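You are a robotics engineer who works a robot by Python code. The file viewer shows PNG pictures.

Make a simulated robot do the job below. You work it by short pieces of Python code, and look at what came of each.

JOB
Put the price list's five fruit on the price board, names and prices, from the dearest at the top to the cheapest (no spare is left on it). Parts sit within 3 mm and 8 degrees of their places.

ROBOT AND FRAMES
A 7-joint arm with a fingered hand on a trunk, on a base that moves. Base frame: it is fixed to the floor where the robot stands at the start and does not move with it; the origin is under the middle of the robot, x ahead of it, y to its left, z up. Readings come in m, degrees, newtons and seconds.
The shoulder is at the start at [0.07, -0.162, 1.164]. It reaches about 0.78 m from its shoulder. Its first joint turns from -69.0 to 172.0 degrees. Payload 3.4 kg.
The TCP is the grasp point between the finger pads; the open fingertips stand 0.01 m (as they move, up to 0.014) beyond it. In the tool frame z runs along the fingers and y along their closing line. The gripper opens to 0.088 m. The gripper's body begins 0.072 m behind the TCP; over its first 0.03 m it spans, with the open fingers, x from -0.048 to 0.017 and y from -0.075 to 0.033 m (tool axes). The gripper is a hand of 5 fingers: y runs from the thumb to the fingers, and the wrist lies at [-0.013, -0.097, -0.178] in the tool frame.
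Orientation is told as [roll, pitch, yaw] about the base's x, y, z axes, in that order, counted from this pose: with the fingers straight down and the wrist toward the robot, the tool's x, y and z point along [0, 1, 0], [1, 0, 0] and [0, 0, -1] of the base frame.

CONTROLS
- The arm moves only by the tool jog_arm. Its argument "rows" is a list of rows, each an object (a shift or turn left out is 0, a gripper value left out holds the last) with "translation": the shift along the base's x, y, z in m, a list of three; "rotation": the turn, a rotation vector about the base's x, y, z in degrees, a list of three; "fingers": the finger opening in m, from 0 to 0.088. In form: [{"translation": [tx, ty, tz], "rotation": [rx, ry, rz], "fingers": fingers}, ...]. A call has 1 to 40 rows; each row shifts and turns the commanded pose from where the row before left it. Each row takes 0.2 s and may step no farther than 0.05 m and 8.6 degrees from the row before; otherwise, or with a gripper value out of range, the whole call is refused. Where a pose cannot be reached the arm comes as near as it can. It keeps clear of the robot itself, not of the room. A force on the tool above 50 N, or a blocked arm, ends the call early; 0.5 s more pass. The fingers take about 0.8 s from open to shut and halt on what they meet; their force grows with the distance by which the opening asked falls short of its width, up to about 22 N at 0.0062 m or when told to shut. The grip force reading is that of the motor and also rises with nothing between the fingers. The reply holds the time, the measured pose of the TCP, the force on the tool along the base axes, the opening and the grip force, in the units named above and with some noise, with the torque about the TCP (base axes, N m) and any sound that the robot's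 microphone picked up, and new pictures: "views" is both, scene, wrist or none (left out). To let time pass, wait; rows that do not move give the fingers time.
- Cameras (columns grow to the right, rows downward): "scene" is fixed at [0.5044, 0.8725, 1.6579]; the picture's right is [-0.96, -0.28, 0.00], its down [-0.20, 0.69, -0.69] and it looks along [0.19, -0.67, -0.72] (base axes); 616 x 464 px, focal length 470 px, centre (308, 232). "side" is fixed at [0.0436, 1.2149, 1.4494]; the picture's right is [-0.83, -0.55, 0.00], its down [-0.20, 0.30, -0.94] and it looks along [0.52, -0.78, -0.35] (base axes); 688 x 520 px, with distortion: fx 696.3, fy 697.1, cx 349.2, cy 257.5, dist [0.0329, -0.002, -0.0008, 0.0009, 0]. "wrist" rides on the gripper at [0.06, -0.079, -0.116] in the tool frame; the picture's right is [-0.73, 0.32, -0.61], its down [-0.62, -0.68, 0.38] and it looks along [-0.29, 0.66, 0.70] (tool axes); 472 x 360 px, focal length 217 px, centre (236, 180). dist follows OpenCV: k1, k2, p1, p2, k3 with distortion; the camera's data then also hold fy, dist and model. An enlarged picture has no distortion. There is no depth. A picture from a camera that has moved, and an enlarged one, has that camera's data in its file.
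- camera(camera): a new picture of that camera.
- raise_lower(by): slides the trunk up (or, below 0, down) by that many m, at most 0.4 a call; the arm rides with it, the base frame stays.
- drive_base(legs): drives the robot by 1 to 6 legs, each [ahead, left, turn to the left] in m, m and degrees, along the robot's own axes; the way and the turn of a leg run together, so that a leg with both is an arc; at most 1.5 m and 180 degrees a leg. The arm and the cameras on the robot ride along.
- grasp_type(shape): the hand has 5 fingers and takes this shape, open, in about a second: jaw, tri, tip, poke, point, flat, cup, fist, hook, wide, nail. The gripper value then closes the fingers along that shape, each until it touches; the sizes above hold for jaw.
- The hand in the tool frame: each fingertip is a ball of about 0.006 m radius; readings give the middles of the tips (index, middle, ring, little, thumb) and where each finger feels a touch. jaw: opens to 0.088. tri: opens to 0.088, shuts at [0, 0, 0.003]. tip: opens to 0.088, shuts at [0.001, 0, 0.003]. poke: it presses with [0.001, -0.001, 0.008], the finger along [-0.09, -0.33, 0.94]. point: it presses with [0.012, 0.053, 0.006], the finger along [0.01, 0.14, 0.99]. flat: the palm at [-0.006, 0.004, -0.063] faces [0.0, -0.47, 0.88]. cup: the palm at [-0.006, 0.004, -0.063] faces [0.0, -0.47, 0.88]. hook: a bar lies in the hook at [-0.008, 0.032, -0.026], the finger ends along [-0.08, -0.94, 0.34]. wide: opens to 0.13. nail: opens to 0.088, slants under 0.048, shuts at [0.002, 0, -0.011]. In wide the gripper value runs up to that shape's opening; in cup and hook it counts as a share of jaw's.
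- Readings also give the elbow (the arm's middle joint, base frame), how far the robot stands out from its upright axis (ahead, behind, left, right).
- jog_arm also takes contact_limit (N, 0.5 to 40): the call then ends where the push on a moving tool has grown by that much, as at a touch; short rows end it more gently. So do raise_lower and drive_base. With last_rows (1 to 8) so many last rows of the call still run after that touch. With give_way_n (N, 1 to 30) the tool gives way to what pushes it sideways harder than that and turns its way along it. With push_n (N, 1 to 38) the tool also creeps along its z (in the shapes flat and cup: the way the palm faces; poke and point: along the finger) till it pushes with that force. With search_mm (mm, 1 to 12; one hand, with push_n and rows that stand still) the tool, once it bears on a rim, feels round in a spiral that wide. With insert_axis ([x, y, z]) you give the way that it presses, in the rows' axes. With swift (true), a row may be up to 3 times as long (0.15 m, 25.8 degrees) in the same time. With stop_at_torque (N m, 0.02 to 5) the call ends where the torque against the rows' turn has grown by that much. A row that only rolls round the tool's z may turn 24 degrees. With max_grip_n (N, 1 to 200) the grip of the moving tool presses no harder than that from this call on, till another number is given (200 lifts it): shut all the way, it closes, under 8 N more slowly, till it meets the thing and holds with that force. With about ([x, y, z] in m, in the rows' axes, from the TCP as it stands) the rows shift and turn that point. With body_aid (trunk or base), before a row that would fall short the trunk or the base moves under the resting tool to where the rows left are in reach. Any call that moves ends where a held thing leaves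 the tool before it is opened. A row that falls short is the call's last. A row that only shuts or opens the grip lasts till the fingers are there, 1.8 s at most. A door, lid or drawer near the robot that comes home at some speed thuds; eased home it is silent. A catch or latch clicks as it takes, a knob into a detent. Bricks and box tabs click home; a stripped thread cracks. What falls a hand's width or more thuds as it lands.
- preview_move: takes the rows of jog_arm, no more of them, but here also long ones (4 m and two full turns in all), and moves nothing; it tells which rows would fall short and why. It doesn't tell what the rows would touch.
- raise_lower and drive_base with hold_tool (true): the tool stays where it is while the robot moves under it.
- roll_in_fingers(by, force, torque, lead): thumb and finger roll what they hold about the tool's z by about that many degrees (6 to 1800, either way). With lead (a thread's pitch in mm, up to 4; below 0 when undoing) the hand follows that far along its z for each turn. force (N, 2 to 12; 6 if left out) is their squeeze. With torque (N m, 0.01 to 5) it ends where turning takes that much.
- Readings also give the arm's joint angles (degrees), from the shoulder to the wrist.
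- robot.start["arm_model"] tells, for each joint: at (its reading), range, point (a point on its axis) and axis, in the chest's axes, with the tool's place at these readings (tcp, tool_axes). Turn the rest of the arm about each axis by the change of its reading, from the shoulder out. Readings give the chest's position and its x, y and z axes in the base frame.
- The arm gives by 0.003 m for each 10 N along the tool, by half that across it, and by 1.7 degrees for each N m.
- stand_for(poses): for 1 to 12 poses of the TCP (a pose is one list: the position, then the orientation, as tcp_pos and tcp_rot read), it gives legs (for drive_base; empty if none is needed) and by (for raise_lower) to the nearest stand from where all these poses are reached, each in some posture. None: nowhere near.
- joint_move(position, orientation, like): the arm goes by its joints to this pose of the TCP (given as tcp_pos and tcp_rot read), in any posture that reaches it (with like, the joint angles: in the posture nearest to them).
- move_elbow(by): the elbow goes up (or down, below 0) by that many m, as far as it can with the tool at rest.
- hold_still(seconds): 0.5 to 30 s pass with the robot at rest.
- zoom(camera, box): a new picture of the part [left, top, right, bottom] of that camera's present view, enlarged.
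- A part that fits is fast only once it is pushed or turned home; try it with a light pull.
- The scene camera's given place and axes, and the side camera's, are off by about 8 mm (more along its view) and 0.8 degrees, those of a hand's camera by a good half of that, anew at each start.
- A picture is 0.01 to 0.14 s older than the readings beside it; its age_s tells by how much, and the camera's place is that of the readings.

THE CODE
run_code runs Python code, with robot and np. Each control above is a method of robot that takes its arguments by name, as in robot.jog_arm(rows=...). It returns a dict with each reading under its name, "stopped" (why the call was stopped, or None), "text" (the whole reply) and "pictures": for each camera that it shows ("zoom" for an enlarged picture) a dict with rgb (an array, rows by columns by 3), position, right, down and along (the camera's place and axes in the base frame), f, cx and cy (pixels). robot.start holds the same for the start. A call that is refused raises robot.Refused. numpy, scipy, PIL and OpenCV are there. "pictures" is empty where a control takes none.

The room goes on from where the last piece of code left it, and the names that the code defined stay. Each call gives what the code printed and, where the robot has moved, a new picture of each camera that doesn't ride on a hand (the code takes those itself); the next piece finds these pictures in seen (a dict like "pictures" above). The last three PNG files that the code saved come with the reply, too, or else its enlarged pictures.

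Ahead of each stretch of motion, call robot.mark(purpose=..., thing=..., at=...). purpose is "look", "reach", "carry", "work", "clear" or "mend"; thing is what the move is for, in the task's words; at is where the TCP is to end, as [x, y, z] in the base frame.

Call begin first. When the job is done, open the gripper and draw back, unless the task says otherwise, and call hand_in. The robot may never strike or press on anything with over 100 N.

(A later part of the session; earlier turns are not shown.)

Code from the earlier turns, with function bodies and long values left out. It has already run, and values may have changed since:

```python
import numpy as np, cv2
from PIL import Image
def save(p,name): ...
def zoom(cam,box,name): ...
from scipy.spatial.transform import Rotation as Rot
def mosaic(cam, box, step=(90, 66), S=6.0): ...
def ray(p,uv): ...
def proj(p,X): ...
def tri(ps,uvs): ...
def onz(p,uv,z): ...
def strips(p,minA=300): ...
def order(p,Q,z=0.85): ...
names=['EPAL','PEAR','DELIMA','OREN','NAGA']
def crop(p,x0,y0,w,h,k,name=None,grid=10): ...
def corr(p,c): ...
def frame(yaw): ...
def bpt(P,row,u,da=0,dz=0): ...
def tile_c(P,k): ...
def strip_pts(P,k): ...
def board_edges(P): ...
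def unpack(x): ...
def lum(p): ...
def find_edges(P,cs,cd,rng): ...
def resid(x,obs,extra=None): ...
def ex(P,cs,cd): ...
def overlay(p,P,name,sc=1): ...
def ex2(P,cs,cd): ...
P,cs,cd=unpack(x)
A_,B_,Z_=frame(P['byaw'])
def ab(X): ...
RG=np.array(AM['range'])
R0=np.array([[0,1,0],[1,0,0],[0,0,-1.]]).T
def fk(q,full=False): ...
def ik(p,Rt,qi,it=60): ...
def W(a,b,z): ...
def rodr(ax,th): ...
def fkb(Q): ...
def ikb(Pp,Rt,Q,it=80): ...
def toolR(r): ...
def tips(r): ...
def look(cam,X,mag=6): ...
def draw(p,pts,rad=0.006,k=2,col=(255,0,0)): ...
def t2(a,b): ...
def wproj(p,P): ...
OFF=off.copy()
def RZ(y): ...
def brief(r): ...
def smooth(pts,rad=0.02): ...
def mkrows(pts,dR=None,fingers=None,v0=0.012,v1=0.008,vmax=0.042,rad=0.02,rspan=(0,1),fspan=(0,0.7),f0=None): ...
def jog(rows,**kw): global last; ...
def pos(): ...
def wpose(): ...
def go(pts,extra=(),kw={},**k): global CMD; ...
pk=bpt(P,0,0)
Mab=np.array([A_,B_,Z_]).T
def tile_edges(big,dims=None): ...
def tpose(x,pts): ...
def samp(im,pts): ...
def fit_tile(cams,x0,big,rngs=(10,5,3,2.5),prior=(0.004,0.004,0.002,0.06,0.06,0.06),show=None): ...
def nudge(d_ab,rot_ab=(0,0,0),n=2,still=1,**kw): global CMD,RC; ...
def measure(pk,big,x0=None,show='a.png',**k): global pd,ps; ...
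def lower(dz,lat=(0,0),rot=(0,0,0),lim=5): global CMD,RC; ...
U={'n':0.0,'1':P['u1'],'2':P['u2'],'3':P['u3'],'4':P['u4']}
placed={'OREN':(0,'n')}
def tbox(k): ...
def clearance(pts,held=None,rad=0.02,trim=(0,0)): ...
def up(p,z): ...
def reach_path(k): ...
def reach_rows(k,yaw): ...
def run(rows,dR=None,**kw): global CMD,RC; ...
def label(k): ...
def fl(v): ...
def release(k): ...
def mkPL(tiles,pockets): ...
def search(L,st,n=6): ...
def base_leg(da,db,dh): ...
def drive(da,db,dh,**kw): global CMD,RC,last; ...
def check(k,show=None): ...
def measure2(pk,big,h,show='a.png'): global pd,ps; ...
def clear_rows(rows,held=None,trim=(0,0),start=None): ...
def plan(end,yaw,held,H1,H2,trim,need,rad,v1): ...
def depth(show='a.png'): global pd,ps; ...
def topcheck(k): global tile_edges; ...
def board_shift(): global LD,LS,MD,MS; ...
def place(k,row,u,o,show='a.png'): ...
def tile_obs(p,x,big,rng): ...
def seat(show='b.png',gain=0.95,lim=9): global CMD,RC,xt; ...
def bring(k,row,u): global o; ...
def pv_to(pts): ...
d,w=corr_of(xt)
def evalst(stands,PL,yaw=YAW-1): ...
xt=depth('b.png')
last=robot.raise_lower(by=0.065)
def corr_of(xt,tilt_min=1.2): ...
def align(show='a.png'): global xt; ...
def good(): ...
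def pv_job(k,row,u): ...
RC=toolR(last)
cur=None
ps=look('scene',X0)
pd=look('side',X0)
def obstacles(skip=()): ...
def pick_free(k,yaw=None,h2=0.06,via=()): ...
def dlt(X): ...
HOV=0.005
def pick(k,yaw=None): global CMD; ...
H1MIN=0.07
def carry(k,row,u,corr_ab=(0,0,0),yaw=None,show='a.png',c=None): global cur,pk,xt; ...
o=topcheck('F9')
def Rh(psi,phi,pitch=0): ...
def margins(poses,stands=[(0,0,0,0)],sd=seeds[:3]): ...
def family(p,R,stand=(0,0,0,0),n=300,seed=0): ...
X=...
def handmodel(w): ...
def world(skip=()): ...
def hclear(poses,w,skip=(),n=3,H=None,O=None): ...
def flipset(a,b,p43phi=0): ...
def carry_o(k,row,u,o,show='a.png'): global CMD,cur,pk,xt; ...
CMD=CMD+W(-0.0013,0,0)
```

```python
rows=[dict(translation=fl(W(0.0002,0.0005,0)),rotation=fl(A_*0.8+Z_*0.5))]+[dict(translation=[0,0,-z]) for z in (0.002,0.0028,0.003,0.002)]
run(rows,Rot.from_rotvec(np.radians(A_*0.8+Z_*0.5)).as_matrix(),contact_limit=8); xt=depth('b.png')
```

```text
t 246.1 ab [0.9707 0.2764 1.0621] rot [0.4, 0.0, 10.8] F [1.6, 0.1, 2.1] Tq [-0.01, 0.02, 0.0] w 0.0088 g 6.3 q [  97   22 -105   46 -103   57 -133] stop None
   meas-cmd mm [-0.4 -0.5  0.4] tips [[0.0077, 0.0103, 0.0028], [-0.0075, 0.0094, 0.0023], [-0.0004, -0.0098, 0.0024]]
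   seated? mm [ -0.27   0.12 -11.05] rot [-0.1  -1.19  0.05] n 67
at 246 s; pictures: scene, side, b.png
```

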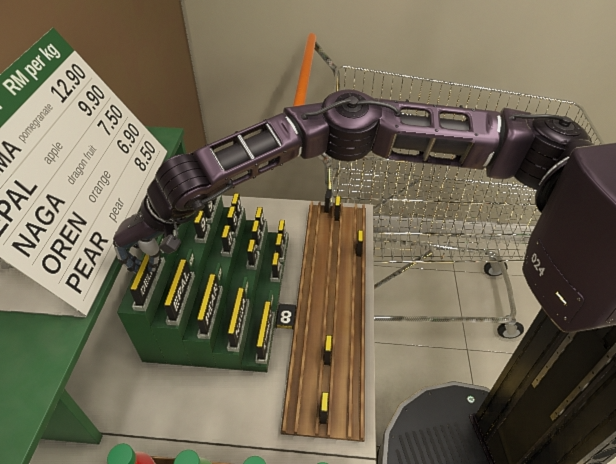

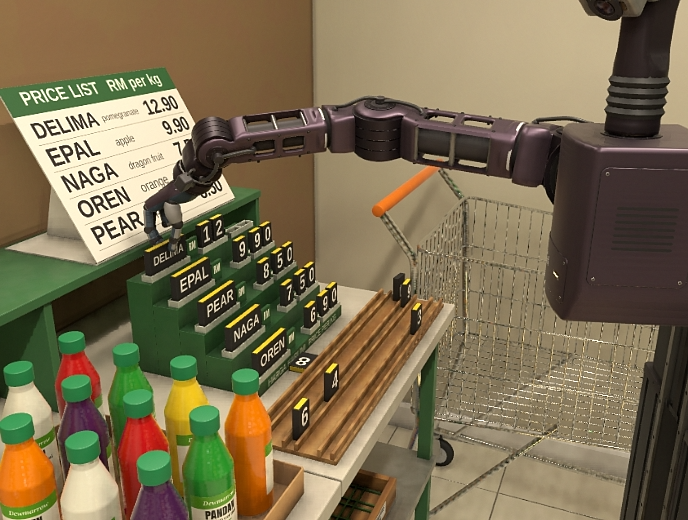

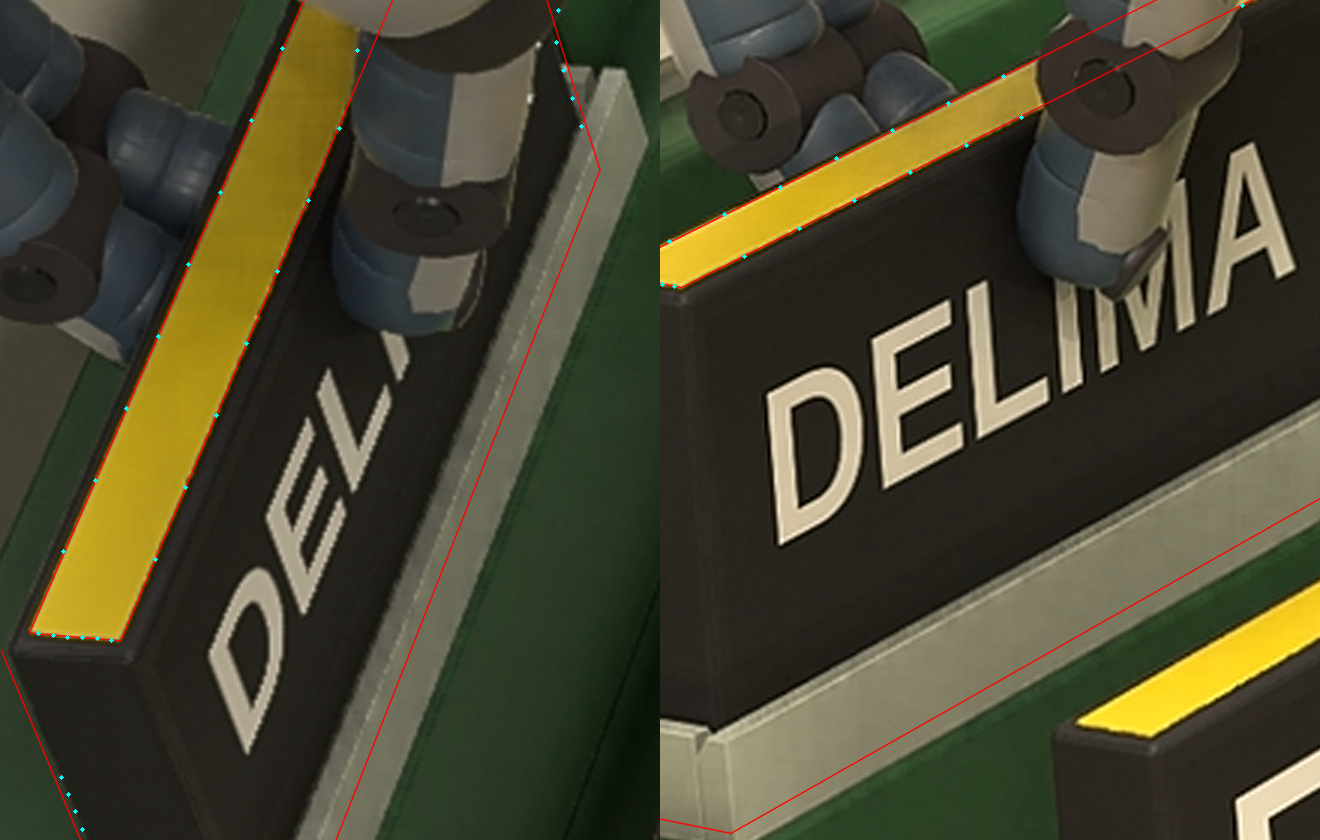

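```python
placed['DELIMA']=(4,'n')
def rob(p): X=W(*p); return X-OFF-dlt(X)
def pv_seq(seq,full=False):
    rows=[];c=CMD;R=RC
    for p,Rn in seq:
        x=rob(p); rows.append(dict(translation=fl(x-c),rotation=fl(np.degrees(Rot.from_matrix(Rn@R.T).as_rotvec())))); c=x; R=Rn
    t=robot.preview_move(rows=rows)['text']; return t if full else t.split('\n')[0]
s0=[((0.98,0.28,1.11),RC),((0.72,-0.09,0.99),Rh(-6.7,40)),((0.692,-0.13,0.92),Rh(-6.7,47)),((0.692,-0.113,0.892),Rh(-6.7,47)),((0.70,-0.113,0.95),Rh(-6.7,47))]
print(pv_seq(s0))
for b in (0.06,0.12,0.18):
  for ph in (-25,-33,-43):
    s1=s0+[((0.722,b,0.93),Rh(0,ph)),((0.722,b,0.878),Rh(0,ph)),((0.722,b,0.92),Rh(0,ph))]
    print(b,ph,pv_seq(s1)[:200])
for b in (0.06,0.12,0.18):
    s2=[((0.98,0.28,1.11),RC),((0.722,b,0.93),Rh(0,-20)),((0.722,b-0.03,0.92),Rh(0,47)),((0.722,b-0.018,0.878),Rh(0,47)),((0.722,b-0.018,0.94),Rh(0,47)),((0.981,0.034,1.11),Rh(0,-43)),((0.981,0.034,1.047),Rh(0,-43))]
    print(b,pv_seq(s2)[:250])
```

```text
would fall short: row 3, 4, 5 (row 3: joint 7 at its end (1 is at the shoulder); short by 0.085 m and 7.0 degrees; another posture of the arm reaches the last pose; with body_aid the robot looks for a place from which the rows are in reach)
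0.06 -25 would fall short: row 3, 4, 5, 6 (row 3: joint 7 at its end (1 is at the shoulder); short by 0.085 m and 7.0 degrees; another posture of the arm reaches the last pose; with body_aid the robot looks fo
0.06 -33 would fall short: row 3, 4, 5, 6, 7, 8 (row 3: joint 7 at its end (1 is at the shoulder); short by 0.085 m and 7.0 degrees; the last pose is in reach with the trunk moved by -0.05 m; with body_aid the
0.06 -43 would fall short: row 3, 4, 5, 6, 7, 8 (row 3: joint 7 at its end (1 is at the shoulder); short by 0.085 m and 7.0 degrees; another posture of the arm reaches the last pose; with body_aid the robot lo
0.12 -25 would fall short: row 3, 4, 5, 6 (row 3: joint 7 at its end (1 is at the shoulder); short by 0.085 m and 7.0 degrees; another posture of the arm reaches the last pose; with body_aid the robot looks fo
0.12 -33 would fall short: row 3, 4, 5, 6, 7, 8 (row 3: joint 7 at its end (1 is at the shoulder); short by 0.085 m and 7.0 degrees; the last pose is in reach with the trunk moved by -0.05 m; with body_aid the
0.12 -43 would fall short: row 3, 4, 5, 6, 7, 8 (row 3: joint 7 at its end (1 is at the shoulder); short by 0.085 m and 7.0 degrees; the last pose is in reach with the trunk moved by 0.1 m; with body_aid the r
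0.18 -25 would fall short: row 3, 4, 5, 6 (row 3: joint 7 at its end (1 is at the shoulder); short by 0.085 m and 7.0 degrees; another posture of the arm reaches the last pose; with body_aid the robot looks fo
0.18 -33 would fall short: row 3, 4, 5, 6, 7, 8 (row 3: joint 7 at its end (1 is at the shoulder); short by 0.085 m and 7.0 degrees; the last pose is in reach with the trunk moved by -0.1 m; with body_aid the 
0.18 -43 would fall short: row 3, 4, 5, 6, 7, 8 (row 3: joint 7 at its end (1 is at the shoulder); short by 0.085 m and 7.0 degrees; the last pose is in reach with the trunk moved by 0.1 m; with body_aid the r
0.06 would fall short: row 3, 4, 5 (row 3: joint 3, 7 at its end (1 is at the shoulder); short by 0.005 m and 9.0 degrees; another posture of the arm reaches the last pose; with body_aid the robot looks for a place from which the rows are in reach)
0.12 would fall short: row 6 (row 6: joint 5 at its end (1 is at the shoulder); short by 0.315 m and 90.0 degrees; another posture of the arm reaches the last pose; with body_aid the robot looks for a place from which the rows are in reach)
0.18 every row is in reach
at 246 s; pictures: scene, side
```

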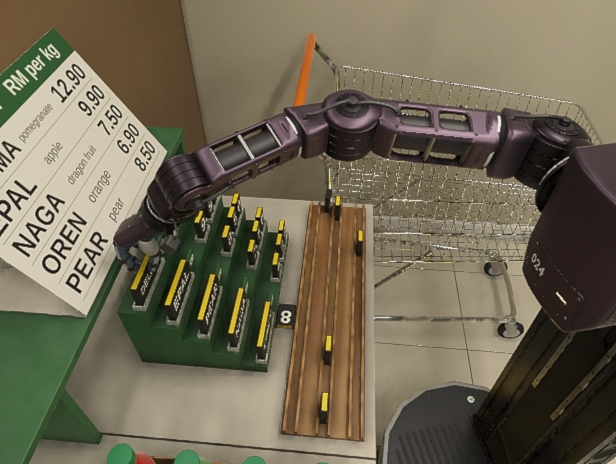

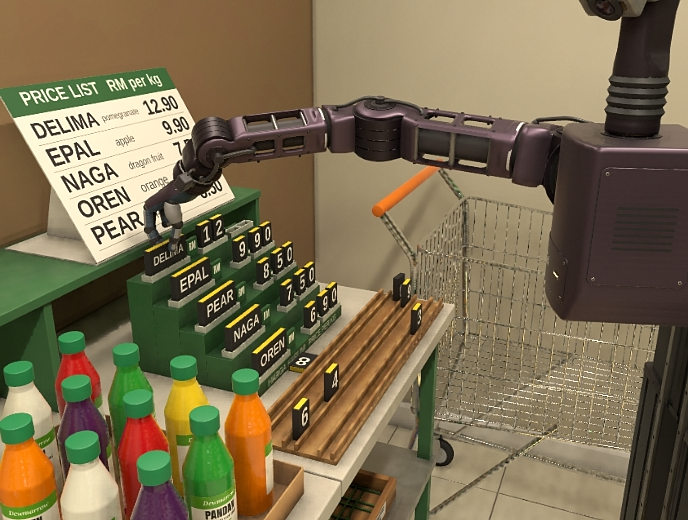

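```python
def base_tf():
    C=np.array(last['chest axes']).T; return np.array(last['chest position']),C
def ik_near(p,R,qi,it=40,pull=0.0):
    c0,C=base_tf(); q=np.array(qi,float)[None].copy(); Pp=(C.T@(rob(p)-c0))[None]; Rt=(C.T@R)[None]
    for k in range(it):
        t,Rr,pts,axs=fkb(q); e=np.c_[Pp-t,0.3*Rot.from_matrix(Rt@Rr.transpose(0,2,1)).as_rotvec()][0]
        J=np.concatenate([np.cross(axs,t[:,None]-pts),0.3*axs],2)[0].T; Jp=J.T@np.linalg.inv(J@J.T+1e-4*np.eye(6))
        g=(np.exp(-(q[0]-RG[:,0])/6)-np.exp(-(RG[:,1]-q[0])/6))*pull*(k<it-8); dq=Jp@e+g-Jp@J@g; dq*=min(1,0.2/max(abs(dq).max(),1e-9)); q=np.clip(q+np.degrees(dq),RG[:,0],RG[:,1])
    return q[0],np.linalg.norm(e)
def jpath(qa,qb,n=30):
    c0,C=base_tf(); Q=np.linspace(qa,qb,n); t,R,pts,_=fkb(Q)
    return [(ab(C@a+c0+OFF),C@r) for a,r in zip(t,R)],ab(pts[:,3]@C.T+c0+OFF)
qc=np.array(last['joint angles'])
qA,e=ik_near((0.975,0.28,1.11),RC,qc); print('A',qA.round(),e)
PRE=((0.692,-0.128,0.945),Rh(-6.7,47))
for q1 in (30,50,70):
    qB,e=ik_near(*PRE,[q1,95,-62-0.9*q1,80,-146,-40,-78],pull=0.05); qG,e2=ik_near((0.692,-0.113,0.892),Rh(-6.7,47),qB,pull=0.05)
    ps_,el=jpath(qA,qB); print('B',qB.round(),e,'G',qG.round(),e2,hclear(ps_,0.026),'minz',min(p[0][2] for p in ps_).round(3),el[:,2].min().round(2))
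    print('    ',[tuple(p[0].round(2)) for p in ps_[::5]])
for b in (0.14,0.18,0.22):
    for ph in (-25,-30):
        qS,e=ik_near((0.722,b,0.878),Rh(0,ph),[97,20,-140,115,-135,75,-70],it=80,pull=0.08); print('S',b,ph,qS.round(),round(e,4),hclear([((0.722,b,0.878),Rh(0,ph))],0.022,['flip0']))
    q=qS; out=[]
    for ph in np.linspace(-25,47,13):
        q,e=ik_near((0.722,b-0.01,0.92),Rh(0,ph),q,it=12,pull=0.02); out.append(q.round().astype(int))
    print('   roll',out[6],out[9],out[12],hclear([((0.722,b-0.018,0.878),Rh(0,47))],0.026,['flip0']))
```

```text
A [ 101.   22. -104.   44. -100.   62. -137.] 1.5105625389035595e-16
B [  28.  100.  -86.   76. -150.  -47.  -70.] 3.356288881952377e-16 G [  29.   93.  -90.   73. -143.  -46.  -78.] 2.933664029667485e-16 [(-26.7, 'M1', 23, 13), (-17.4, 'F1', 21, 10), (-17.4, 'rim3', 21, 11)] minz 0.881 1.15
     [(np.float64(0.98), np.float64(0.28), np.float64(1.11)), (np.float64(1.0), np.float64(0.19), np.float64(1.01)), (np.float64(0.99), np.float64(0.1), np.float64(0.93)), (np.float64(0.94), np.float64(0.01), np.float64(0.89)), (np.float64(0.86), np.float64(-0.06), np.float64(0.88)), (np.float64(0.77), np.float64(-0.11), np.float64(0.91))]
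B [  43.  100.  -97.   76. -156.  -45.  -66.] 5.15348629659793e-16 G [  44.   93. -104.   73. -145.  -46.  -77.] 3.563406604537955e-16 [(-18.0, 'F8', 21, 11), (-14.0, 'rim3', 22, 13), (-13.7, 'step3', 22, 14)] minz 0.91 1.16
     [(np.float64(0.98), np.float64(0.28), np.float64(1.11)), (np.float64(1.01), np.float64(0.19), np.float64(1.03)), (np.float64(1.0), np.float64(0.09), np.float64(0.97)), (np.float64(0.96), np.float64(0.01), np.float64(0.93)), (np.float64(0.88), np.float64(-0.06), np.float64(0.91)), (np.float64(0.78), np.float64(-0.11), np.float64(0.92))]
B [  50.  100. -102.   76. -159.  -45.  -64.] 2.9378274135870874e-16 G [  51.   93. -111.   73. -146.  -45.  -76.] 4.36358854419256e-16 [(-15.4, 'F8', 21, 12), (-13.1, 'M8', 22, 7), (-11.9, 'rim3', 22, 14)] minz 0.922 1.17
     [(np.float64(0.98), np.float64(0.28), np.float64(1.11)), (np.float64(1.01), np.float64(0.18), np.float64(1.04)), (np.float64(1.01), np.float64(0.09), np.float64(0.98)), (np.float64(0.97), np.float64(0.0), np.float64(0.94)), (np.float64(0.89), np.float64(-0.06), np.float64(0.92)), (np.float64(0.78), np.float64(-0.11), np.float64(0.93))]
S 0.14 -25 [  97.   42. -142.  120. -146.   80.  -72.] 0.0 [(5.3, 'rail2+1', 0, 0), (8.2, 'rail2-1', 2, 0), (12.4, 'rack', 0, 0)]
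S 0.14 -30 [  99.   35. -147.  118. -141.   81.  -70.] 0.0029 [(5.0, 'rail2+1', 0, 0), (8.3, 'rail2-1', 2, 0), (11.9, 'rack', 0, 0)]
   roll [ 106   75 -140  126 -154   46  -77] [ 100   83 -136  121 -159   24  -71] [   7   84  -44  112 -164    3  -64] [(4.6, 'rail2+1', 1, 0), (9.3, 'rail2-1', 2, 0), (10.4, 'rack', 1, 0)]
S 0.18 -25 [  98.   32. -143.  117. -139.   80.  -67.] 0.0 [(5.3, 'rail2+1', 0, 0), (7.4, 'flat8', 0, 0), (8.2, 'rail2-1', 2, 0)]
S 0.18 -30 [  99.   26. -146.  115. -135.   81.  -67.] 0.0005 [(5.0, 'rail2+1', 0, 0), (7.0, 'flat8', 0, 0), (8.3, 'rail2-1', 2, 0)]
   roll [ 105   65 -140  127 -156   51  -67] [  93   77 -130  123 -164   31  -62] [  22   80  -58  116 -164   11  -63] [(4.6, 'rail2+1', 1, 0), (9.3, 'rail2-1', 2, 0), (10.4, 'rack', 1, 0)]
S 0.22 -25 [  99.   23. -143.  114. -133.   79.  -64.] 0.0 [(5.3, 'rail2+1', 0, 0), (7.3, 'flat8', 0, 0), (8.2, 'rail2-1', 2, 0)]
S 0.22 -30 [  99.   18. -145.  111. -129.   80.  -65.] 0.0 [(5.0, 'rail2+1', 0, 0), (6.9, 'flat8', 0, 0), (8.3, 'rail2-1', 2, 0)]
   roll [ 104   56 -140  127 -156   55  -59] [  89   70 -125  124 -164   38  -56] [  29   75  -63  118 -164   19  -64] [(4.6, 'rail2+1', 1, 0), (5.1, 'flat8', 1, 0), (9.3, 'rail2-1', 2, 0)]
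at 246 s; pictures: none, as the robot has not moved
```

```python
def follow(seq,q,start,n=8,pull=0.03):
    p0,Ra=start
    for p1,Rb in seq:
        rv=Rot.from_matrix(Rb@Ra.T).as_rotvec()
        for s in np.linspace(0,1,n+1)[1:]: q,e=ik_near(np.array(p0)*(1-s)+np.array(p1)*s,Rot.from_rotvec(rv*s).as_matrix()@Ra,q,it=12,pull=pull)
        p0,Ra=p1,Rb
    return q,e
def jinfo(qa,qb,w=0.026,skip=()):
    ps_,el=jpath(qa,qb); P_=np.array([p[0] for p in ps_]); return hclear(ps_,w,skip,2),'a',P_[:,0].min().round(3),P_[:,0].max().round(3),'b',P_[:,1].min().round(3),P_[:,1].max().round(3),'z',P_[:,2].min().round(3),P_[:,2].max().round(3)
for mid in [((0.70,-0.06,1.02),Rh(-5,0)),((0.70,-0.08,1.0),Rh(-5,10))]:
    qM,e=follow([mid],qA,((0.975,0.28,1.11),RC)); print('M',qM.round(),e)
    for pre in [((0.692,-0.128,0.96),Rh(-6.7,47)),((0.692,-0.122,0.93),Rh(-6.7,47))]:
      for sd in ([40,95,-100,76,-146,-45,-76],[70,95,-128,76,-150,-42,-74]):
        qB,e=ik_near(*pre,sd,pull=0.05); print('  B',qB.round(),round(e,4),jinfo(qM,qB))
qL,e=ik_near((0.695,-0.113,0.96),Rh(-6.7,47),[50,95,-108,76,-146,-45,-76],pull=0.03); print('L',qL.round())
for tg in [((0.722,0.20,0.96),Rh(0,-28)),((0.71,0.08,0.98),Rh(0,10)),((0.71,0.0,0.98),Rh(0,0))]:
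    qT,e=ik_near(*tg,[99,40,-135,118,-138,65,-75],pull=0.05,it=60); print('T',qT.round(),round(e,4),jinfo(qL,qT,0.008,['flip0']))
for via in [((0.70,0.0,0.98),Rh(-5,47)),((0.70,0.1,1.0),Rh(-5,47)),((0.66,0.0,1.0),Rh(-5,30)),((0.66,-0.1,1.0),Rh(-5,10)),((0.69,-0.1,0.96),Rh(-5,15)),((0.64,-0.1,0.98),Rh(-5,20))]:
    print(via[0],pv_seq([((0.98,0.28,1.11),RC),via,((0.692,-0.128,0.945),Rh(-6.7,47)),((0.692,-0.113,0.892),Rh(-6.7,47))])[:130])
```

```text
M [ 113.  110. -112.  123. -119.   64. -141.] 1.7968322359512326e-16
  B [  35.  102.  -89.   78. -154.  -46.  -66.] 0.0 ([(6.2, 'handle', 15, 23), (7.2, 'post', 19, 29)], 'a', np.float64(0.689), np.float64(0.768), 'b', np.float64(-0.134), np.float64(-0.06), 'z', np.float64(0.96), np.float64(1.02))
  B [  43.  102.  -94.   78. -158.  -45.  -63.] 0.0 ([(6.8, 'handle', 15, 24), (7.2, 'post', 19, 29)], 'a', np.float64(0.689), np.float64(0.771), 'b', np.float64(-0.133), np.float64(-0.06), 'z', np.float64(0.96), np.float64(1.02))
  B [  39.   98.  -95.   76. -151.  -45.  -70.] 0.0 ([(6.6, 'post', 19, 28), (12.4, 'handle', 19, 21)], 'a', np.float64(0.689), np.float64(0.769), 'b', np.float64(-0.126), np.float64(-0.06), 'z', np.float64(0.93), np.float64(1.02))
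  B [  58.   99. -110.   76. -158.  -44.  -66.] 0.0 ([(6.8, 'post', 19, 28), (12.4, 'handle', 19, 21)], 'a', np.float64(0.689), np.float64(0.775), 'b', np.float64(-0.125), np.float64(-0.06), 'z', np.float64(0.93), np.float64(1.02))
M [ 107.  113. -111.  114. -107.   51. -150.] 3.291583944495551e-16
  B [  35.  102.  -89.   78. -154.  -46.  -66.] 0.0 ([(-9.0, 'handle', 15, 20), (7.2, 'post', 19, 29)], 'a', np.float64(0.689), np.float64(0.762), 'b', np.float64(-0.159), np.float64(-0.08), 'z', np.float64(0.96), np.float64(1.001))
  B [  43.  102.  -94.   78. -158.  -45.  -63.] 0.0 ([(-9.0, 'handle', 15, 21), (7.2, 'post', 19, 29)], 'a', np.float64(0.689), np.float64(0.764), 'b', np.float64(-0.158), np.float64(-0.08), 'z', np.float64(0.96), np.float64(1.002))
  B [  39.   98.  -95.   76. -151.  -45.  -70.] 0.0 ([(-6.0, 'handle', 15, 17), (2.3, 'post', 19, 26)], 'a', np.float64(0.689), np.float64(0.764), 'b', np.float64(-0.152), np.float64(-0.08), 'z', np.float64(0.93), np.float64(1.0))
  B [  58.   99. -110.   76. -158.  -44.  -66.] 0.0 ([(-4.4, 'handle', 15, 18), (2.8, 'post', 19, 26)], 'a', np.float64(0.689), np.float64(0.767), 'b', np.float64(-0.149), np.float64(-0.08), 'z', np.float64(0.93), np.float64(1.0))
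L [  43.  103.  -93.   82. -158.  -41.  -64.]
T [ 114.   26. -145.  123. -124.   79.  -70.] 0.0 ([(-9.0, 'M2', 14, 13), (-9.0, 'M3', 14, 11)], 'a', np.float64(0.692), np.float64(0.763), 'b', np.float64(-0.113), np.float64(0.25), 'z', np.float64(0.858), np.float64(0.96))
T [ 115.   93. -131.  131. -133.   53. -108.] 0.0 ([(18.1, 'post', 19, 0), (23.4, 'M5', 1, 17)], 'a', np.float64(0.692), np.float64(0.757), 'b', np.float64(-0.113), np.float64(0.08), 'z', np.float64(0.946), np.float64(0.98))
T [ 122.  103. -131.  126. -129.   60. -130.] 0.0 ([(18.1, 'post', 19, 0), (32.1, 'handle', 15, 3)], 'a', np.float64(0.692), np.float64(0.758), 'b', np.float64(-0.113), np.float64(-0.0), 'z', np.float64(0.958), np.float64(0.98))
(0.7, 0.0, 0.98) would fall short: row 3, 4 (row 3: joint 7 at its end (1 is at the shoulder); short by 0.079 m and 2.0 degrees; another posture of
(0.7, 0.1, 1.0) every row is in reach
(0.66, 0.0, 1.0) every row is in reach
(0.66, -0.1, 1.0) would fall short: row 3, 4 (row 3: joint 7 at its end (1 is at the shoulder); short by 0.04 m and 22.0 degrees; another posture of
(0.69, -0.1, 0.96) would fall short: row 3, 4 (row 3: joint 7 at its end (1 is at the shoulder); short by 0.023 m and 24.0 degrees; another posture o
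(0.64, -0.1, 0.98) would fall short: row 3, 4 (row 3: joint 7 at its end (1 is at the shoulder); short by 0.058 m and 23.0 degrees; another posture o
at 246 s; pictures: scene, side
```

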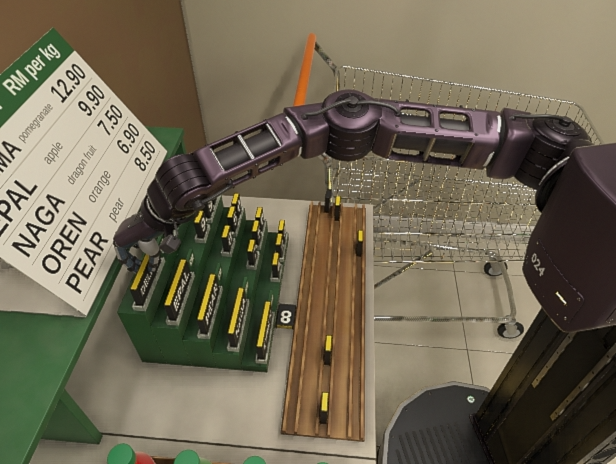

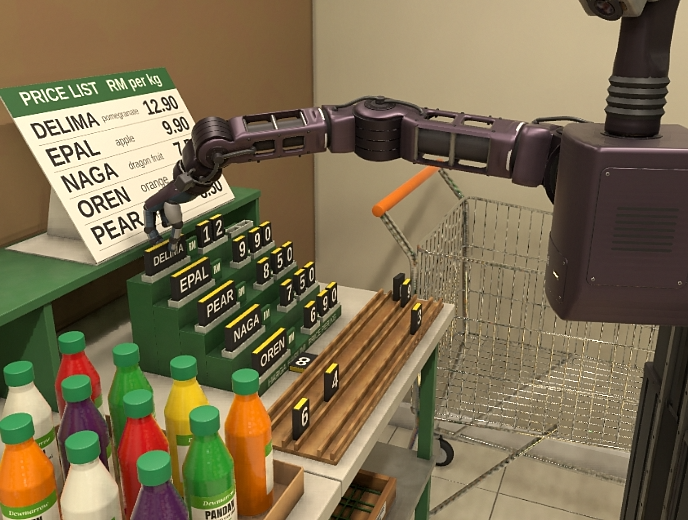

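```python
def seg_d(P_,A,B):
    t=np.clip(((P_-A)@(B-A))/((B-A)@(B-A)),0,1); return np.linalg.norm(P_-(A+t[...,None]*(B-A)),axis=-1)
def world(skip=()):
    O=obstacles(skip); O['trolley']=(np.array([0.0,-0.8,0.5]),np.array([0.705,-0.225,0.925]))
    O['table']=(np.array([0.578,-0.138,0.8]),np.array([1.3,0.9,0.847])); O['rack']=(np.array([0.596,-0.118,0.8]),np.array([0.738,0.452,0.854]))
    for i,a in enumerate((0.6117,0.6667,0.7217)):
        for s in (-1,1): O['rail%d%+d'%(i,s)]=(np.array([a+s*0.0095-0.0027,-0.118,0.8]),np.array([a+s*0.0095+0.0027,0.452,0.8622]))
    return {k:v for k,v in O.items() if k not in skip}
def hclear(poses,w,skip=(),n=3,H=None):
    H=handmodel(w) if H is None else H; O=world(skip); hp=np.array([np.array(p)+H[:,:3]@(Mab.T@R).T for p,R in poses]); out=[]; D={}
    for k,(lo,hi) in O.items(): D[k]=np.linalg.norm(np.maximum(0,np.maximum(lo-hp,hp-hi)),axis=2)-H[:,3]
    D['post']=seg_d(hp,np.array([0.697,-0.233,0.905]),np.array([0.78,-0.24,1.0]))-0.013-H[:,3]; D['handle']=seg_d(hp,np.array([0.7825,-0.225,1.003]),np.array([0.7825,-0.76,1.003]))-0.018-H[:,3]
    for k,d in D.items():
        i=np.unravel_index(d.argmin(),d.shape); out.append((round(float(d.min())*1000,1),k,int(i[1]),int(i[0])))
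    return sorted(out)[:n]
def model_of(x): X=x+OFF; return ab(X+dlt(X))
def prow(way,rad=0.025,v0=0.009,v1=0.005,vmax=0.038,wmax=6.0):
    # way: [(model ab position, R)...] after the present pose; rounded corners, orientation eased between waypoints
    Pw=[CMD]+[rob(p) for p,_ in way]; Rw=[RC]+[R for _,R in way]; C=smooth(Pw,rad); s=np.r_[0,np.cumsum(np.linalg.norm(np.diff(C,axis=0),axis=1))]
    ss=np.linspace(0,s[-1],600); C=np.array([np.interp(ss,s,C[:,j]) for j in range(3)]).T
    kn=[0]; 
    for p in Pw[1:-1]: kn.append(kn[-1]+1+int(np.argmin(np.linalg.norm(C[kn[-1]+1:]-p,axis=1))))
    kn.append(599)
    from scipy.spatial.transform import Slerp
    Rs=Slerp(ss[kn],Rot.from_matrix(Rw))(ss); dth=np.degrees((Rs[1:]*Rs[:-1].inv()).magnitude())
    v=np.minimum(vmax,np.minimum(np.sqrt(v0**2+0.018*ss),np.sqrt(v1**2+0.018*(ss[-1]-ss))))
    dt=np.maximum(np.diff(ss)/v[1:],dth/wmax); tt=np.r_[0,np.cumsum(dt)]; n=int(np.ceil(tt[-1])); sk=np.interp(np.linspace(0,tt[-1],n+1),tt,ss); sk[-1]=ss[-1]
    Pk=np.array([np.interp(sk,ss,C[:,j]) for j in range(3)]).T; Rk=Slerp(ss,Rs)(sk)
    rows=[dict(translation=fl(Pk[i+1]-Pk[i]),rotation=fl(np.degrees((Rk[i+1]*Rk[i].inv()).as_rotvec()))) for i in range(n)]
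    poses=[(model_of(C[i]),Rs[i].as_matrix()) for i in range(0,600,4)]+[(model_of(C[-1]),Rs[-1].as_matrix())]
    return rows,Rw[-1]@RC.T,poses
def pv(rows): return robot.preview_move(rows=rows)['text'].split('\n')[0]
m0=model_of(CMD); G1=np.array([0.6909+0.0012,-0.1068-0.0055,0.886]); R1=Rh(-6.7,47)
way=[(m0+[0,0,0.05],RC),((0.68,0.06,1.0),Rh(-5,42)),((G1[0],G1[1]-0.002,0.965),R1),((G1[0],G1[1]-0.001,0.925),R1)]
rows,dR,poses=prow(way,rad=[0.022,0.06,0.025]); print(len(rows),hclear(poses[8:],0.026,n=5)); print(pv(rows+[dict(translation=[0,0,-0.039])]))
```

```text
20 [(10.3, 'flip0', 1, 142), (14.6, 'M0', 2, 142), (20.5, 'DELIMA', 1, 0), (27.7, 'trolley', 19, 142), (30.8, 'post', 15, 142)]
every row is in reach
at 246 s; pictures: scene, side
```

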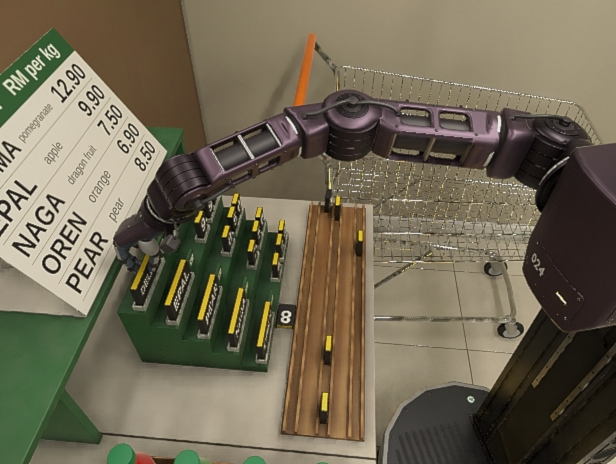

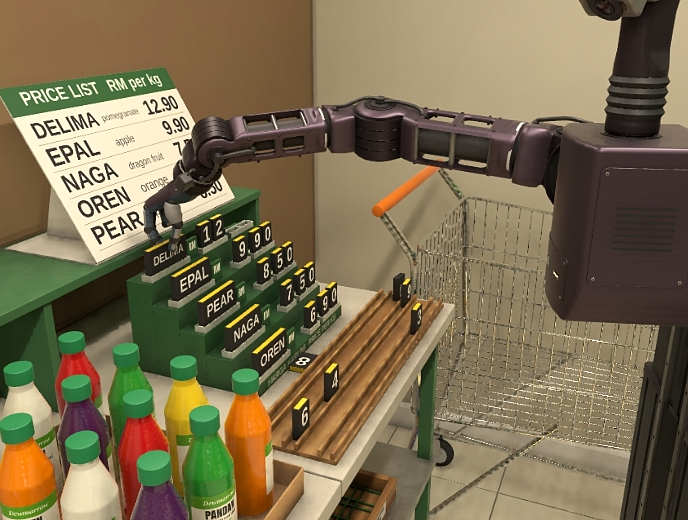

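```python
for b,ph in [(0.2,-28),(0.2,-25),(0.16,-25),(0.22,-30)]:
    print(b,ph,pv_seq(way+[(G1,R1),(G1+[0,0,0.075],R1),((0.69,0.08,0.98),Rh(-3,42)),((0.722,b,0.94),Rh(0,ph)),((0.722,b,0.878),Rh(0,ph))])[:160])
robot.mark(purpose='clear',thing='DELIMA name tile',at=fl(CMD)); jog([dict(fingers=0.022)]); cur=None
robot.mark(purpose='mend',thing='digit tile 0 (upside down)',at=fl(rob(G1)))
rows[3]['fingers']=0.026
run(rows+[dict(translation=[0,0,0])],dR); print(last['elbow'],np.degrees(Rot.from_matrix(toolR(last)@RC.T).as_rotvec()))
def showtips(at=None,names_=('a.png','b.png'),idx=(0,1,4)):
    global ps,pd
    X=pos()+OFF; X=X+dlt(X); tp=tips(last)+(X-pos()); at=X if at is None else at
    ps=look('scene',at); pd=look('side',at); save(draw(ps,tp[list(idx)])[130:800,250:1000],names_[0]); save(draw(pd,tp[list(idx)])[150:880,300:1100],names_[1]); return tp
tp=showtips(); print(ab(tp)); print('DELIMA',topcheck('DELIMA'))
```

```text
0.2 -28 every row is in reach
0.2 -25 every row is in reach
0.16 -25 every row is in reach
0.22 -30 every row is in reach
t 247.4 ab [0.9702 0.277  1.0597] rot [0.4, 0.1, 10.8] F [0.3, -0.1, 0.4] Tq [-0.02, -0.01, 0.0] w 0.0230 g 0.1 q [  97   22 -105   46 -103   57 -133] stop None
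t 254.2 ab [ 0.681  -0.1176  0.928 ] rot [46.6, -0.2, 4.7] F [0.7, -0.1, 0.6] Tq [0.01, 0.0, 0.0] w 0.0248 g 0.1 q [  -6  101  -61   80 -134  -48  -82] stop None
   meas-cmd mm [-0.3 -1.4 -1.1] tips [[0.0067, 0.0192, 0.0035], [-0.0077, 0.019, 0.0021], [0.0004, -0.0199, 0.0031]]
[0.4609, -0.0699, 1.2557] [-0.3824 -0.2319  0.0531]
[[ 0.7117 -0.1098  0.9264]
 [ 0.7103 -0.1206  0.9169]
 [ 0.6795 -0.1616  0.9411]
 [ 0.6783 -0.1707  0.9378]
 [ 0.6724 -0.1099  0.922 ]]
DELIMA [-0.2  0.3 -0.1 -0.  60. ]
at 254 s; pictures: scene, side, a.png, b.png
```

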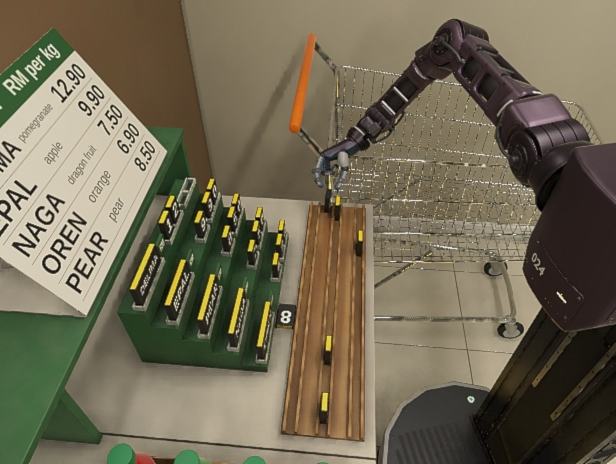

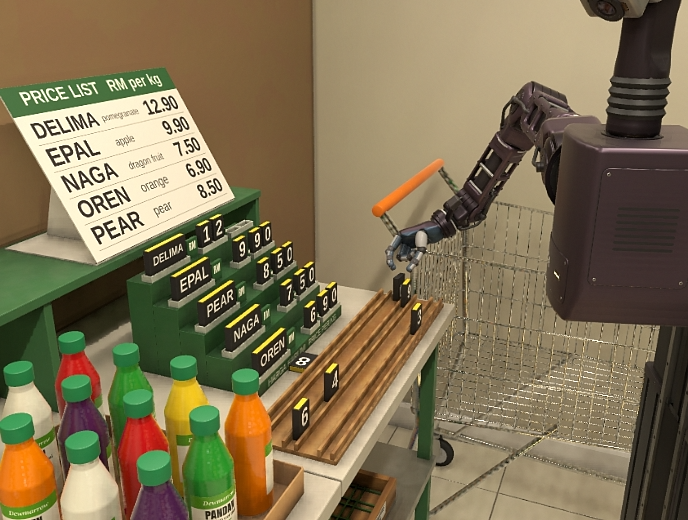

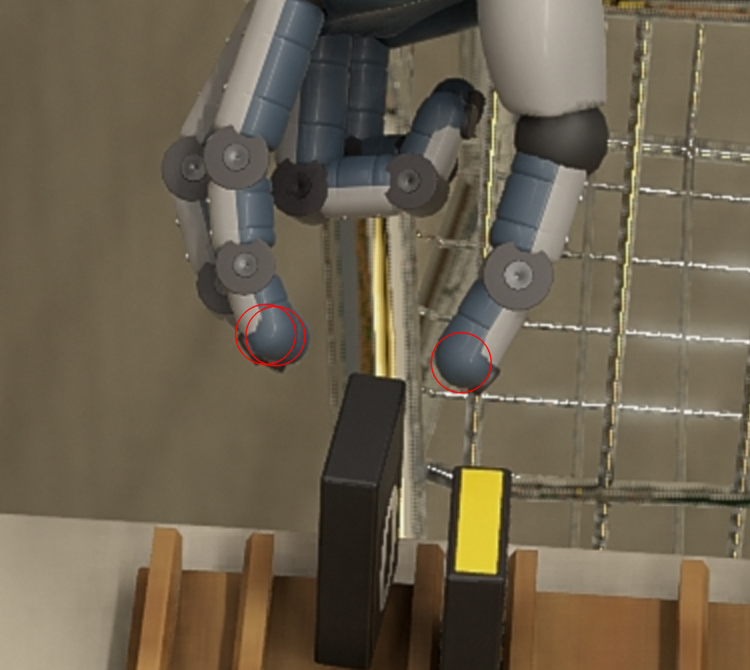

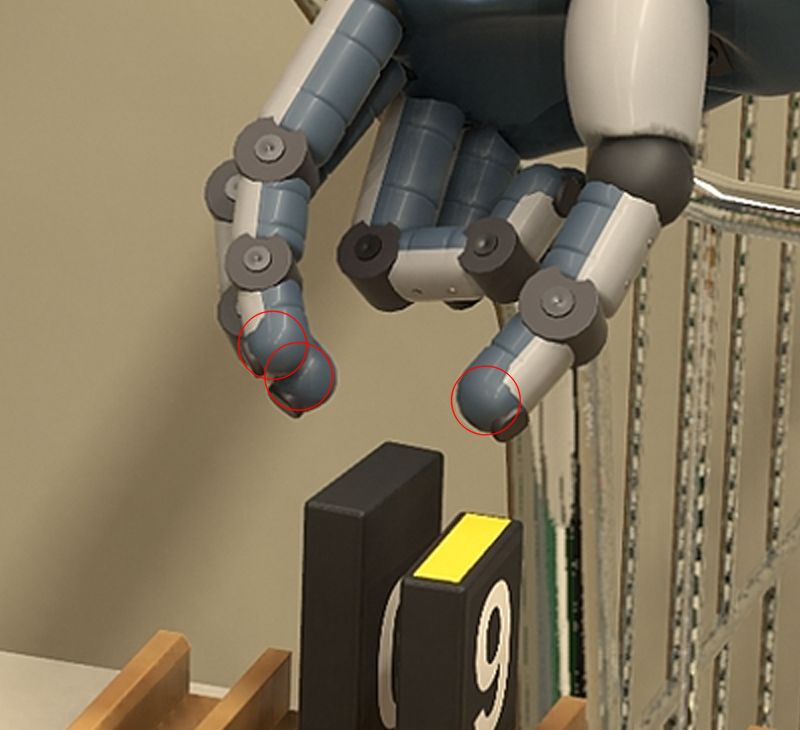

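```python
rows=[dict(translation=fl(W(*d)),**f) for d,f in [((0,0.0005,-0.010),{}),((0,0.0005,-0.013),dict(fingers=0.022)),((0,0.001,-0.010),{}),((-0.0003,0.002,-0.004),{})]]+[dict(fingers=0.0)]
print(pv(rows)); run(rows,max_grip_n=8); print(last['touch'])
tp=showtips(); print(ab(tp)); print('M0',topcheck('M0'))
```

```text
every row is in reach
t 256.4 ab [ 0.682  -0.1125  0.8916] rot [46.6, -0.2, 4.7] F [0.1, 0.6, 1.2] Tq [-0.01, 0.01, 0.0] w 0.0087 g 2.0 q [  -6   94  -58   75 -138  -46  -82] stop None
   meas-cmd mm [ 1.  -0.3 -0.5] tips [[0.0076, 0.0092, 0.0042], [-0.0085, 0.0104, 0.0035], [0.0001, -0.0136, 0.0028]]
[[0.007, 0.004, 0.0035], None, None, None, [0.0002, -0.0078, 0.0027]]
[[ 0.7029 -0.1024  0.8902]
 [ 0.7028 -0.1141  0.879 ]
 [ 0.6805 -0.1565  0.9047]
 [ 0.6789 -0.1659  0.9009]
 [ 0.6796 -0.1059  0.8856]]
M0 [-0.1 -0.  -0.  -0.1 59. ]
at 256 s; pictures: scene, side, a.png, b.png
```

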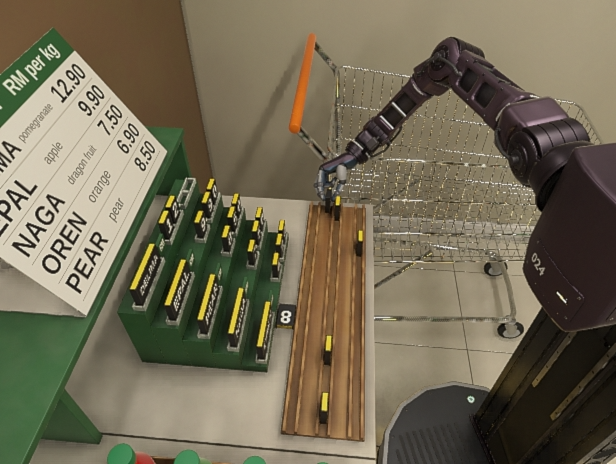

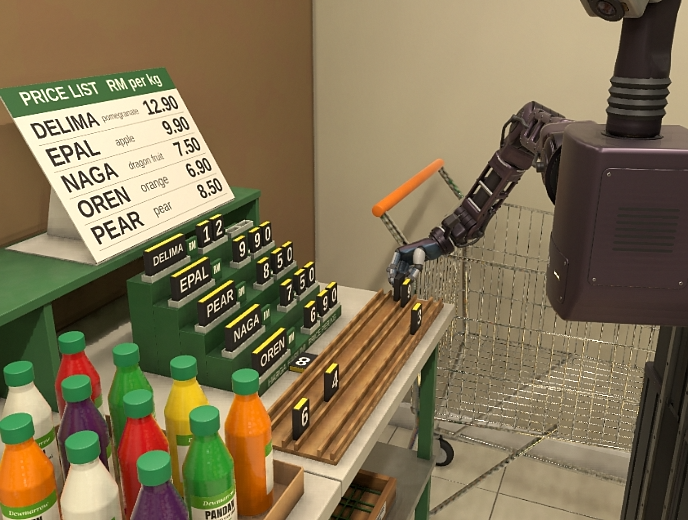

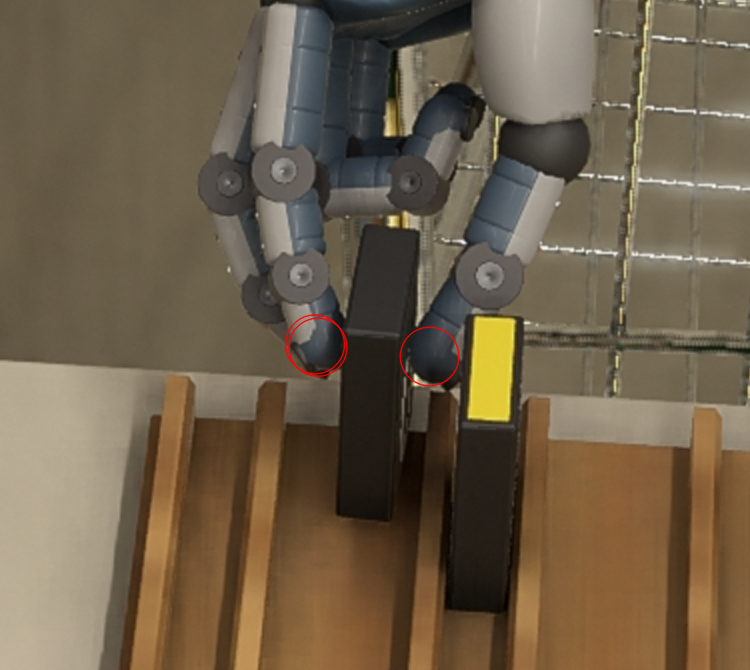

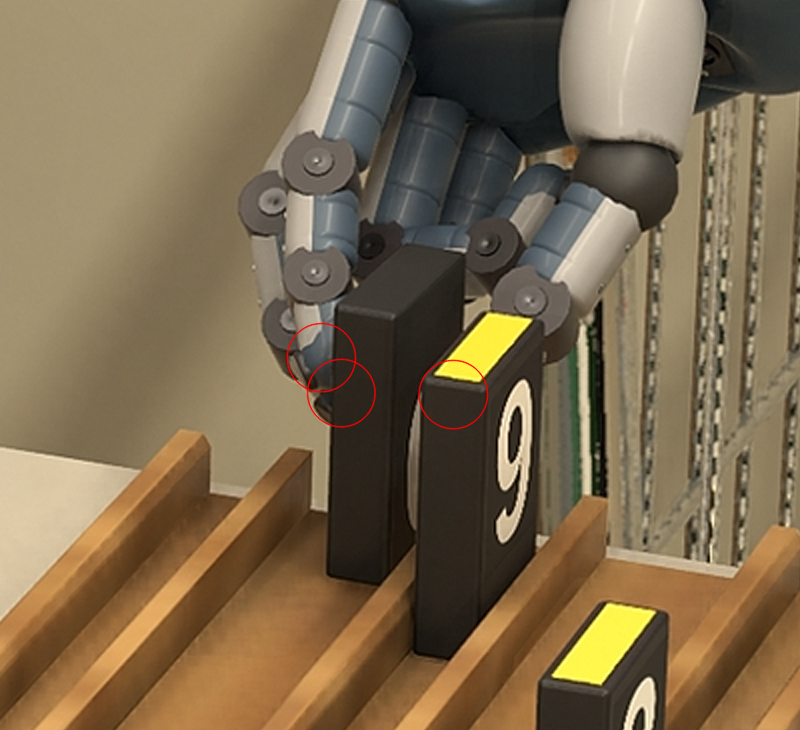

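```python
import inspect
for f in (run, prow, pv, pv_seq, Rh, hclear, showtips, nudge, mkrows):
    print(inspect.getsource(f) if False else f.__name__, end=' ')
print()
r=run([dict(fingers=0.0)],np.eye(3),max_grip_n=8)
print(last['text'])
```

```text
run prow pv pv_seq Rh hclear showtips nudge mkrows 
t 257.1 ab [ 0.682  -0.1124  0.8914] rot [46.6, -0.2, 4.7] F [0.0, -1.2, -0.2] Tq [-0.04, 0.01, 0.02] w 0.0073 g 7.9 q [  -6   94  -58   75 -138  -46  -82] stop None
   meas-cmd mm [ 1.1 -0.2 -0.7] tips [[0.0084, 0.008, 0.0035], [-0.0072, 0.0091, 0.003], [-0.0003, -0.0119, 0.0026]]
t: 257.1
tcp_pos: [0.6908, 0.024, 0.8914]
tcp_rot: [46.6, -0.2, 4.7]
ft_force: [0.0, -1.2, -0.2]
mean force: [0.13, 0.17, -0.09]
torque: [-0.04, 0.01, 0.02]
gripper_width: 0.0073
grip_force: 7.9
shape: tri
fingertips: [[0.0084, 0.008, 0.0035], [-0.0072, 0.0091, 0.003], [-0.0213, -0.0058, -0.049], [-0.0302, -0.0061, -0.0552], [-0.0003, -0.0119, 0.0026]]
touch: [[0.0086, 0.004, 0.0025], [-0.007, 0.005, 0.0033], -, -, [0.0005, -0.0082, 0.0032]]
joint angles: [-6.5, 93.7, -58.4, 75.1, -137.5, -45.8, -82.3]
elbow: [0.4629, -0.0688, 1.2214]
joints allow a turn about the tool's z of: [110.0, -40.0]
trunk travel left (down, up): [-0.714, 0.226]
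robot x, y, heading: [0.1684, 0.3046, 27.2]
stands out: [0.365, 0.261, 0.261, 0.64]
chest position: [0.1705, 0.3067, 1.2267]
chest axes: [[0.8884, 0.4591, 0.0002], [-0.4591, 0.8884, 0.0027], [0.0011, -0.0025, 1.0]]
at 257 s; pictures: scene, side
```

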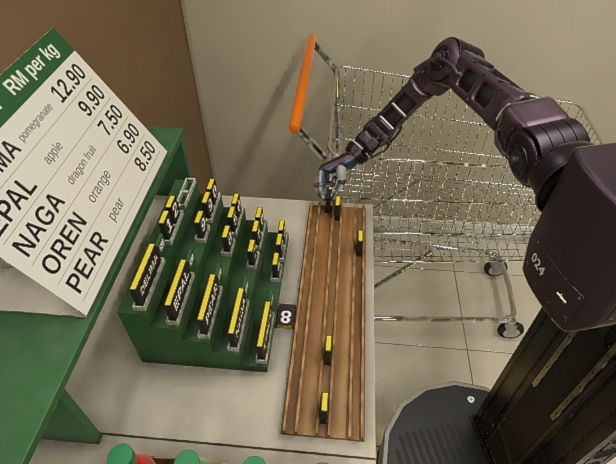

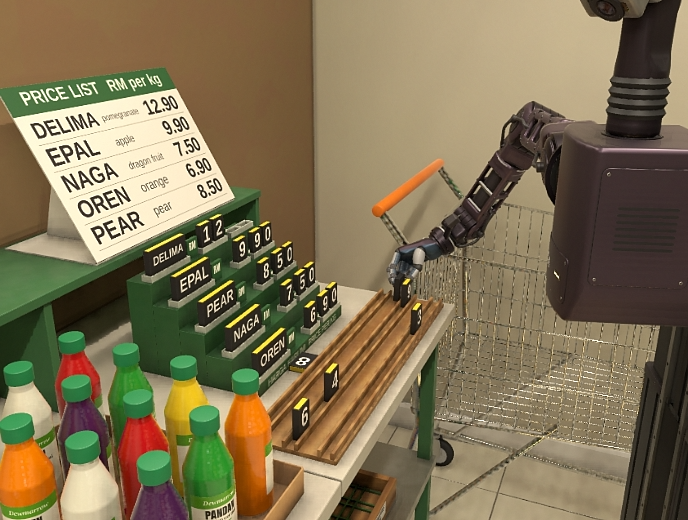

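```python
import inspect
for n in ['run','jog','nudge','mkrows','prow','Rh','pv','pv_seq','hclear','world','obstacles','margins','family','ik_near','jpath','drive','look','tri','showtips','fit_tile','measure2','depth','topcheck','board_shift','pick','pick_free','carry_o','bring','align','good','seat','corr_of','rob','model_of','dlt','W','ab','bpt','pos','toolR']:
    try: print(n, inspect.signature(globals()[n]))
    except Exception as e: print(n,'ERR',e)
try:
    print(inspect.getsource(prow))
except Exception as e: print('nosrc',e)
print(CMD, dlt(), OFF)
from PIL import Image
w=robot.camera(camera='wrist')['pictures']['wrist']
Image.fromarray(w['rgb']).resize((944,720),Image.LANCZOS).save('w.png')
X=W(0.691,-0.107,0.885)
try:
    z=look('side',X); 
    print(type(z))
except Exception as e: print(e)
```

```text
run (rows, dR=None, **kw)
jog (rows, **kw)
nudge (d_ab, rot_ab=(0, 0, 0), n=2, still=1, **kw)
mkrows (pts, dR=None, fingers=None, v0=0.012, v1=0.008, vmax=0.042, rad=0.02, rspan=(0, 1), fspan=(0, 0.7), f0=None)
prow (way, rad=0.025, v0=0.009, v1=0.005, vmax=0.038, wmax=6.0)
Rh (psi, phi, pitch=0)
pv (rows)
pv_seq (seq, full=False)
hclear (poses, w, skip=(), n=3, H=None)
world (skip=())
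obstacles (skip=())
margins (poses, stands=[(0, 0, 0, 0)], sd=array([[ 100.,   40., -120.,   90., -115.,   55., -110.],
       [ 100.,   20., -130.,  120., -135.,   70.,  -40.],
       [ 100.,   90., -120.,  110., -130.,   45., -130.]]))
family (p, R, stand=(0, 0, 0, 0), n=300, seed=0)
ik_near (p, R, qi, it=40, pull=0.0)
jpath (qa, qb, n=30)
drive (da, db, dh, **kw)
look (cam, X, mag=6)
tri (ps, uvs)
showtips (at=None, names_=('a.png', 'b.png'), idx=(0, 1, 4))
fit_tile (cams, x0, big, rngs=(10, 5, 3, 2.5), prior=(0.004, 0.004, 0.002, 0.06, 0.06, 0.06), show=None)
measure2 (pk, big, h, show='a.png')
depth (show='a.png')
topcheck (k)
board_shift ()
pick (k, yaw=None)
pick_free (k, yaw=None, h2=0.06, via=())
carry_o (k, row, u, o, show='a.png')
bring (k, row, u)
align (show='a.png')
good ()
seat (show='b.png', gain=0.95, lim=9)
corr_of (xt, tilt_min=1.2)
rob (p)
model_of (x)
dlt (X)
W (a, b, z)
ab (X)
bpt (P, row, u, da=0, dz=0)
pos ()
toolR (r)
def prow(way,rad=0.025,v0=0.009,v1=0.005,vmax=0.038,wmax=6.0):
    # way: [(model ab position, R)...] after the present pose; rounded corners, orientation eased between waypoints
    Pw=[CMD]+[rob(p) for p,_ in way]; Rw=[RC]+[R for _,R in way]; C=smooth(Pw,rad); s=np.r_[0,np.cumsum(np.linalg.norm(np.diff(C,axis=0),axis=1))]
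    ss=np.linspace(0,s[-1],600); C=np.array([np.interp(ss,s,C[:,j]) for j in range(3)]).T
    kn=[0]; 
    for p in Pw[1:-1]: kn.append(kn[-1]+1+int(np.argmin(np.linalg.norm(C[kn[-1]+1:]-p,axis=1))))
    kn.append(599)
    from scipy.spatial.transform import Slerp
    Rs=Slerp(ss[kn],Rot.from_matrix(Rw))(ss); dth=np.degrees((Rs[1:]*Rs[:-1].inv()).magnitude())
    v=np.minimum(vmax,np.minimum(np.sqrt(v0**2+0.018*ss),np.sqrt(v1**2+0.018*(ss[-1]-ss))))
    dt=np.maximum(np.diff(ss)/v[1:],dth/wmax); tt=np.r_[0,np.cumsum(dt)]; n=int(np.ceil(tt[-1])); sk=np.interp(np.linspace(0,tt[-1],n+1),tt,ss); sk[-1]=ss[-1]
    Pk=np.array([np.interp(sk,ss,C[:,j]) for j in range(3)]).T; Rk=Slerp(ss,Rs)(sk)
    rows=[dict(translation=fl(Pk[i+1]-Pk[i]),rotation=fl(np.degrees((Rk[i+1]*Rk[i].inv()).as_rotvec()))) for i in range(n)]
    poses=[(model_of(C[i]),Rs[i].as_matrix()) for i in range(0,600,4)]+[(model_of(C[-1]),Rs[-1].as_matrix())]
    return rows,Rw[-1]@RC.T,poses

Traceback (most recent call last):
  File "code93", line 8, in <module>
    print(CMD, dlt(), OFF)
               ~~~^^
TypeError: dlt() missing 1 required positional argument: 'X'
at 257 s; pictures: none, as the robot has not moved
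```

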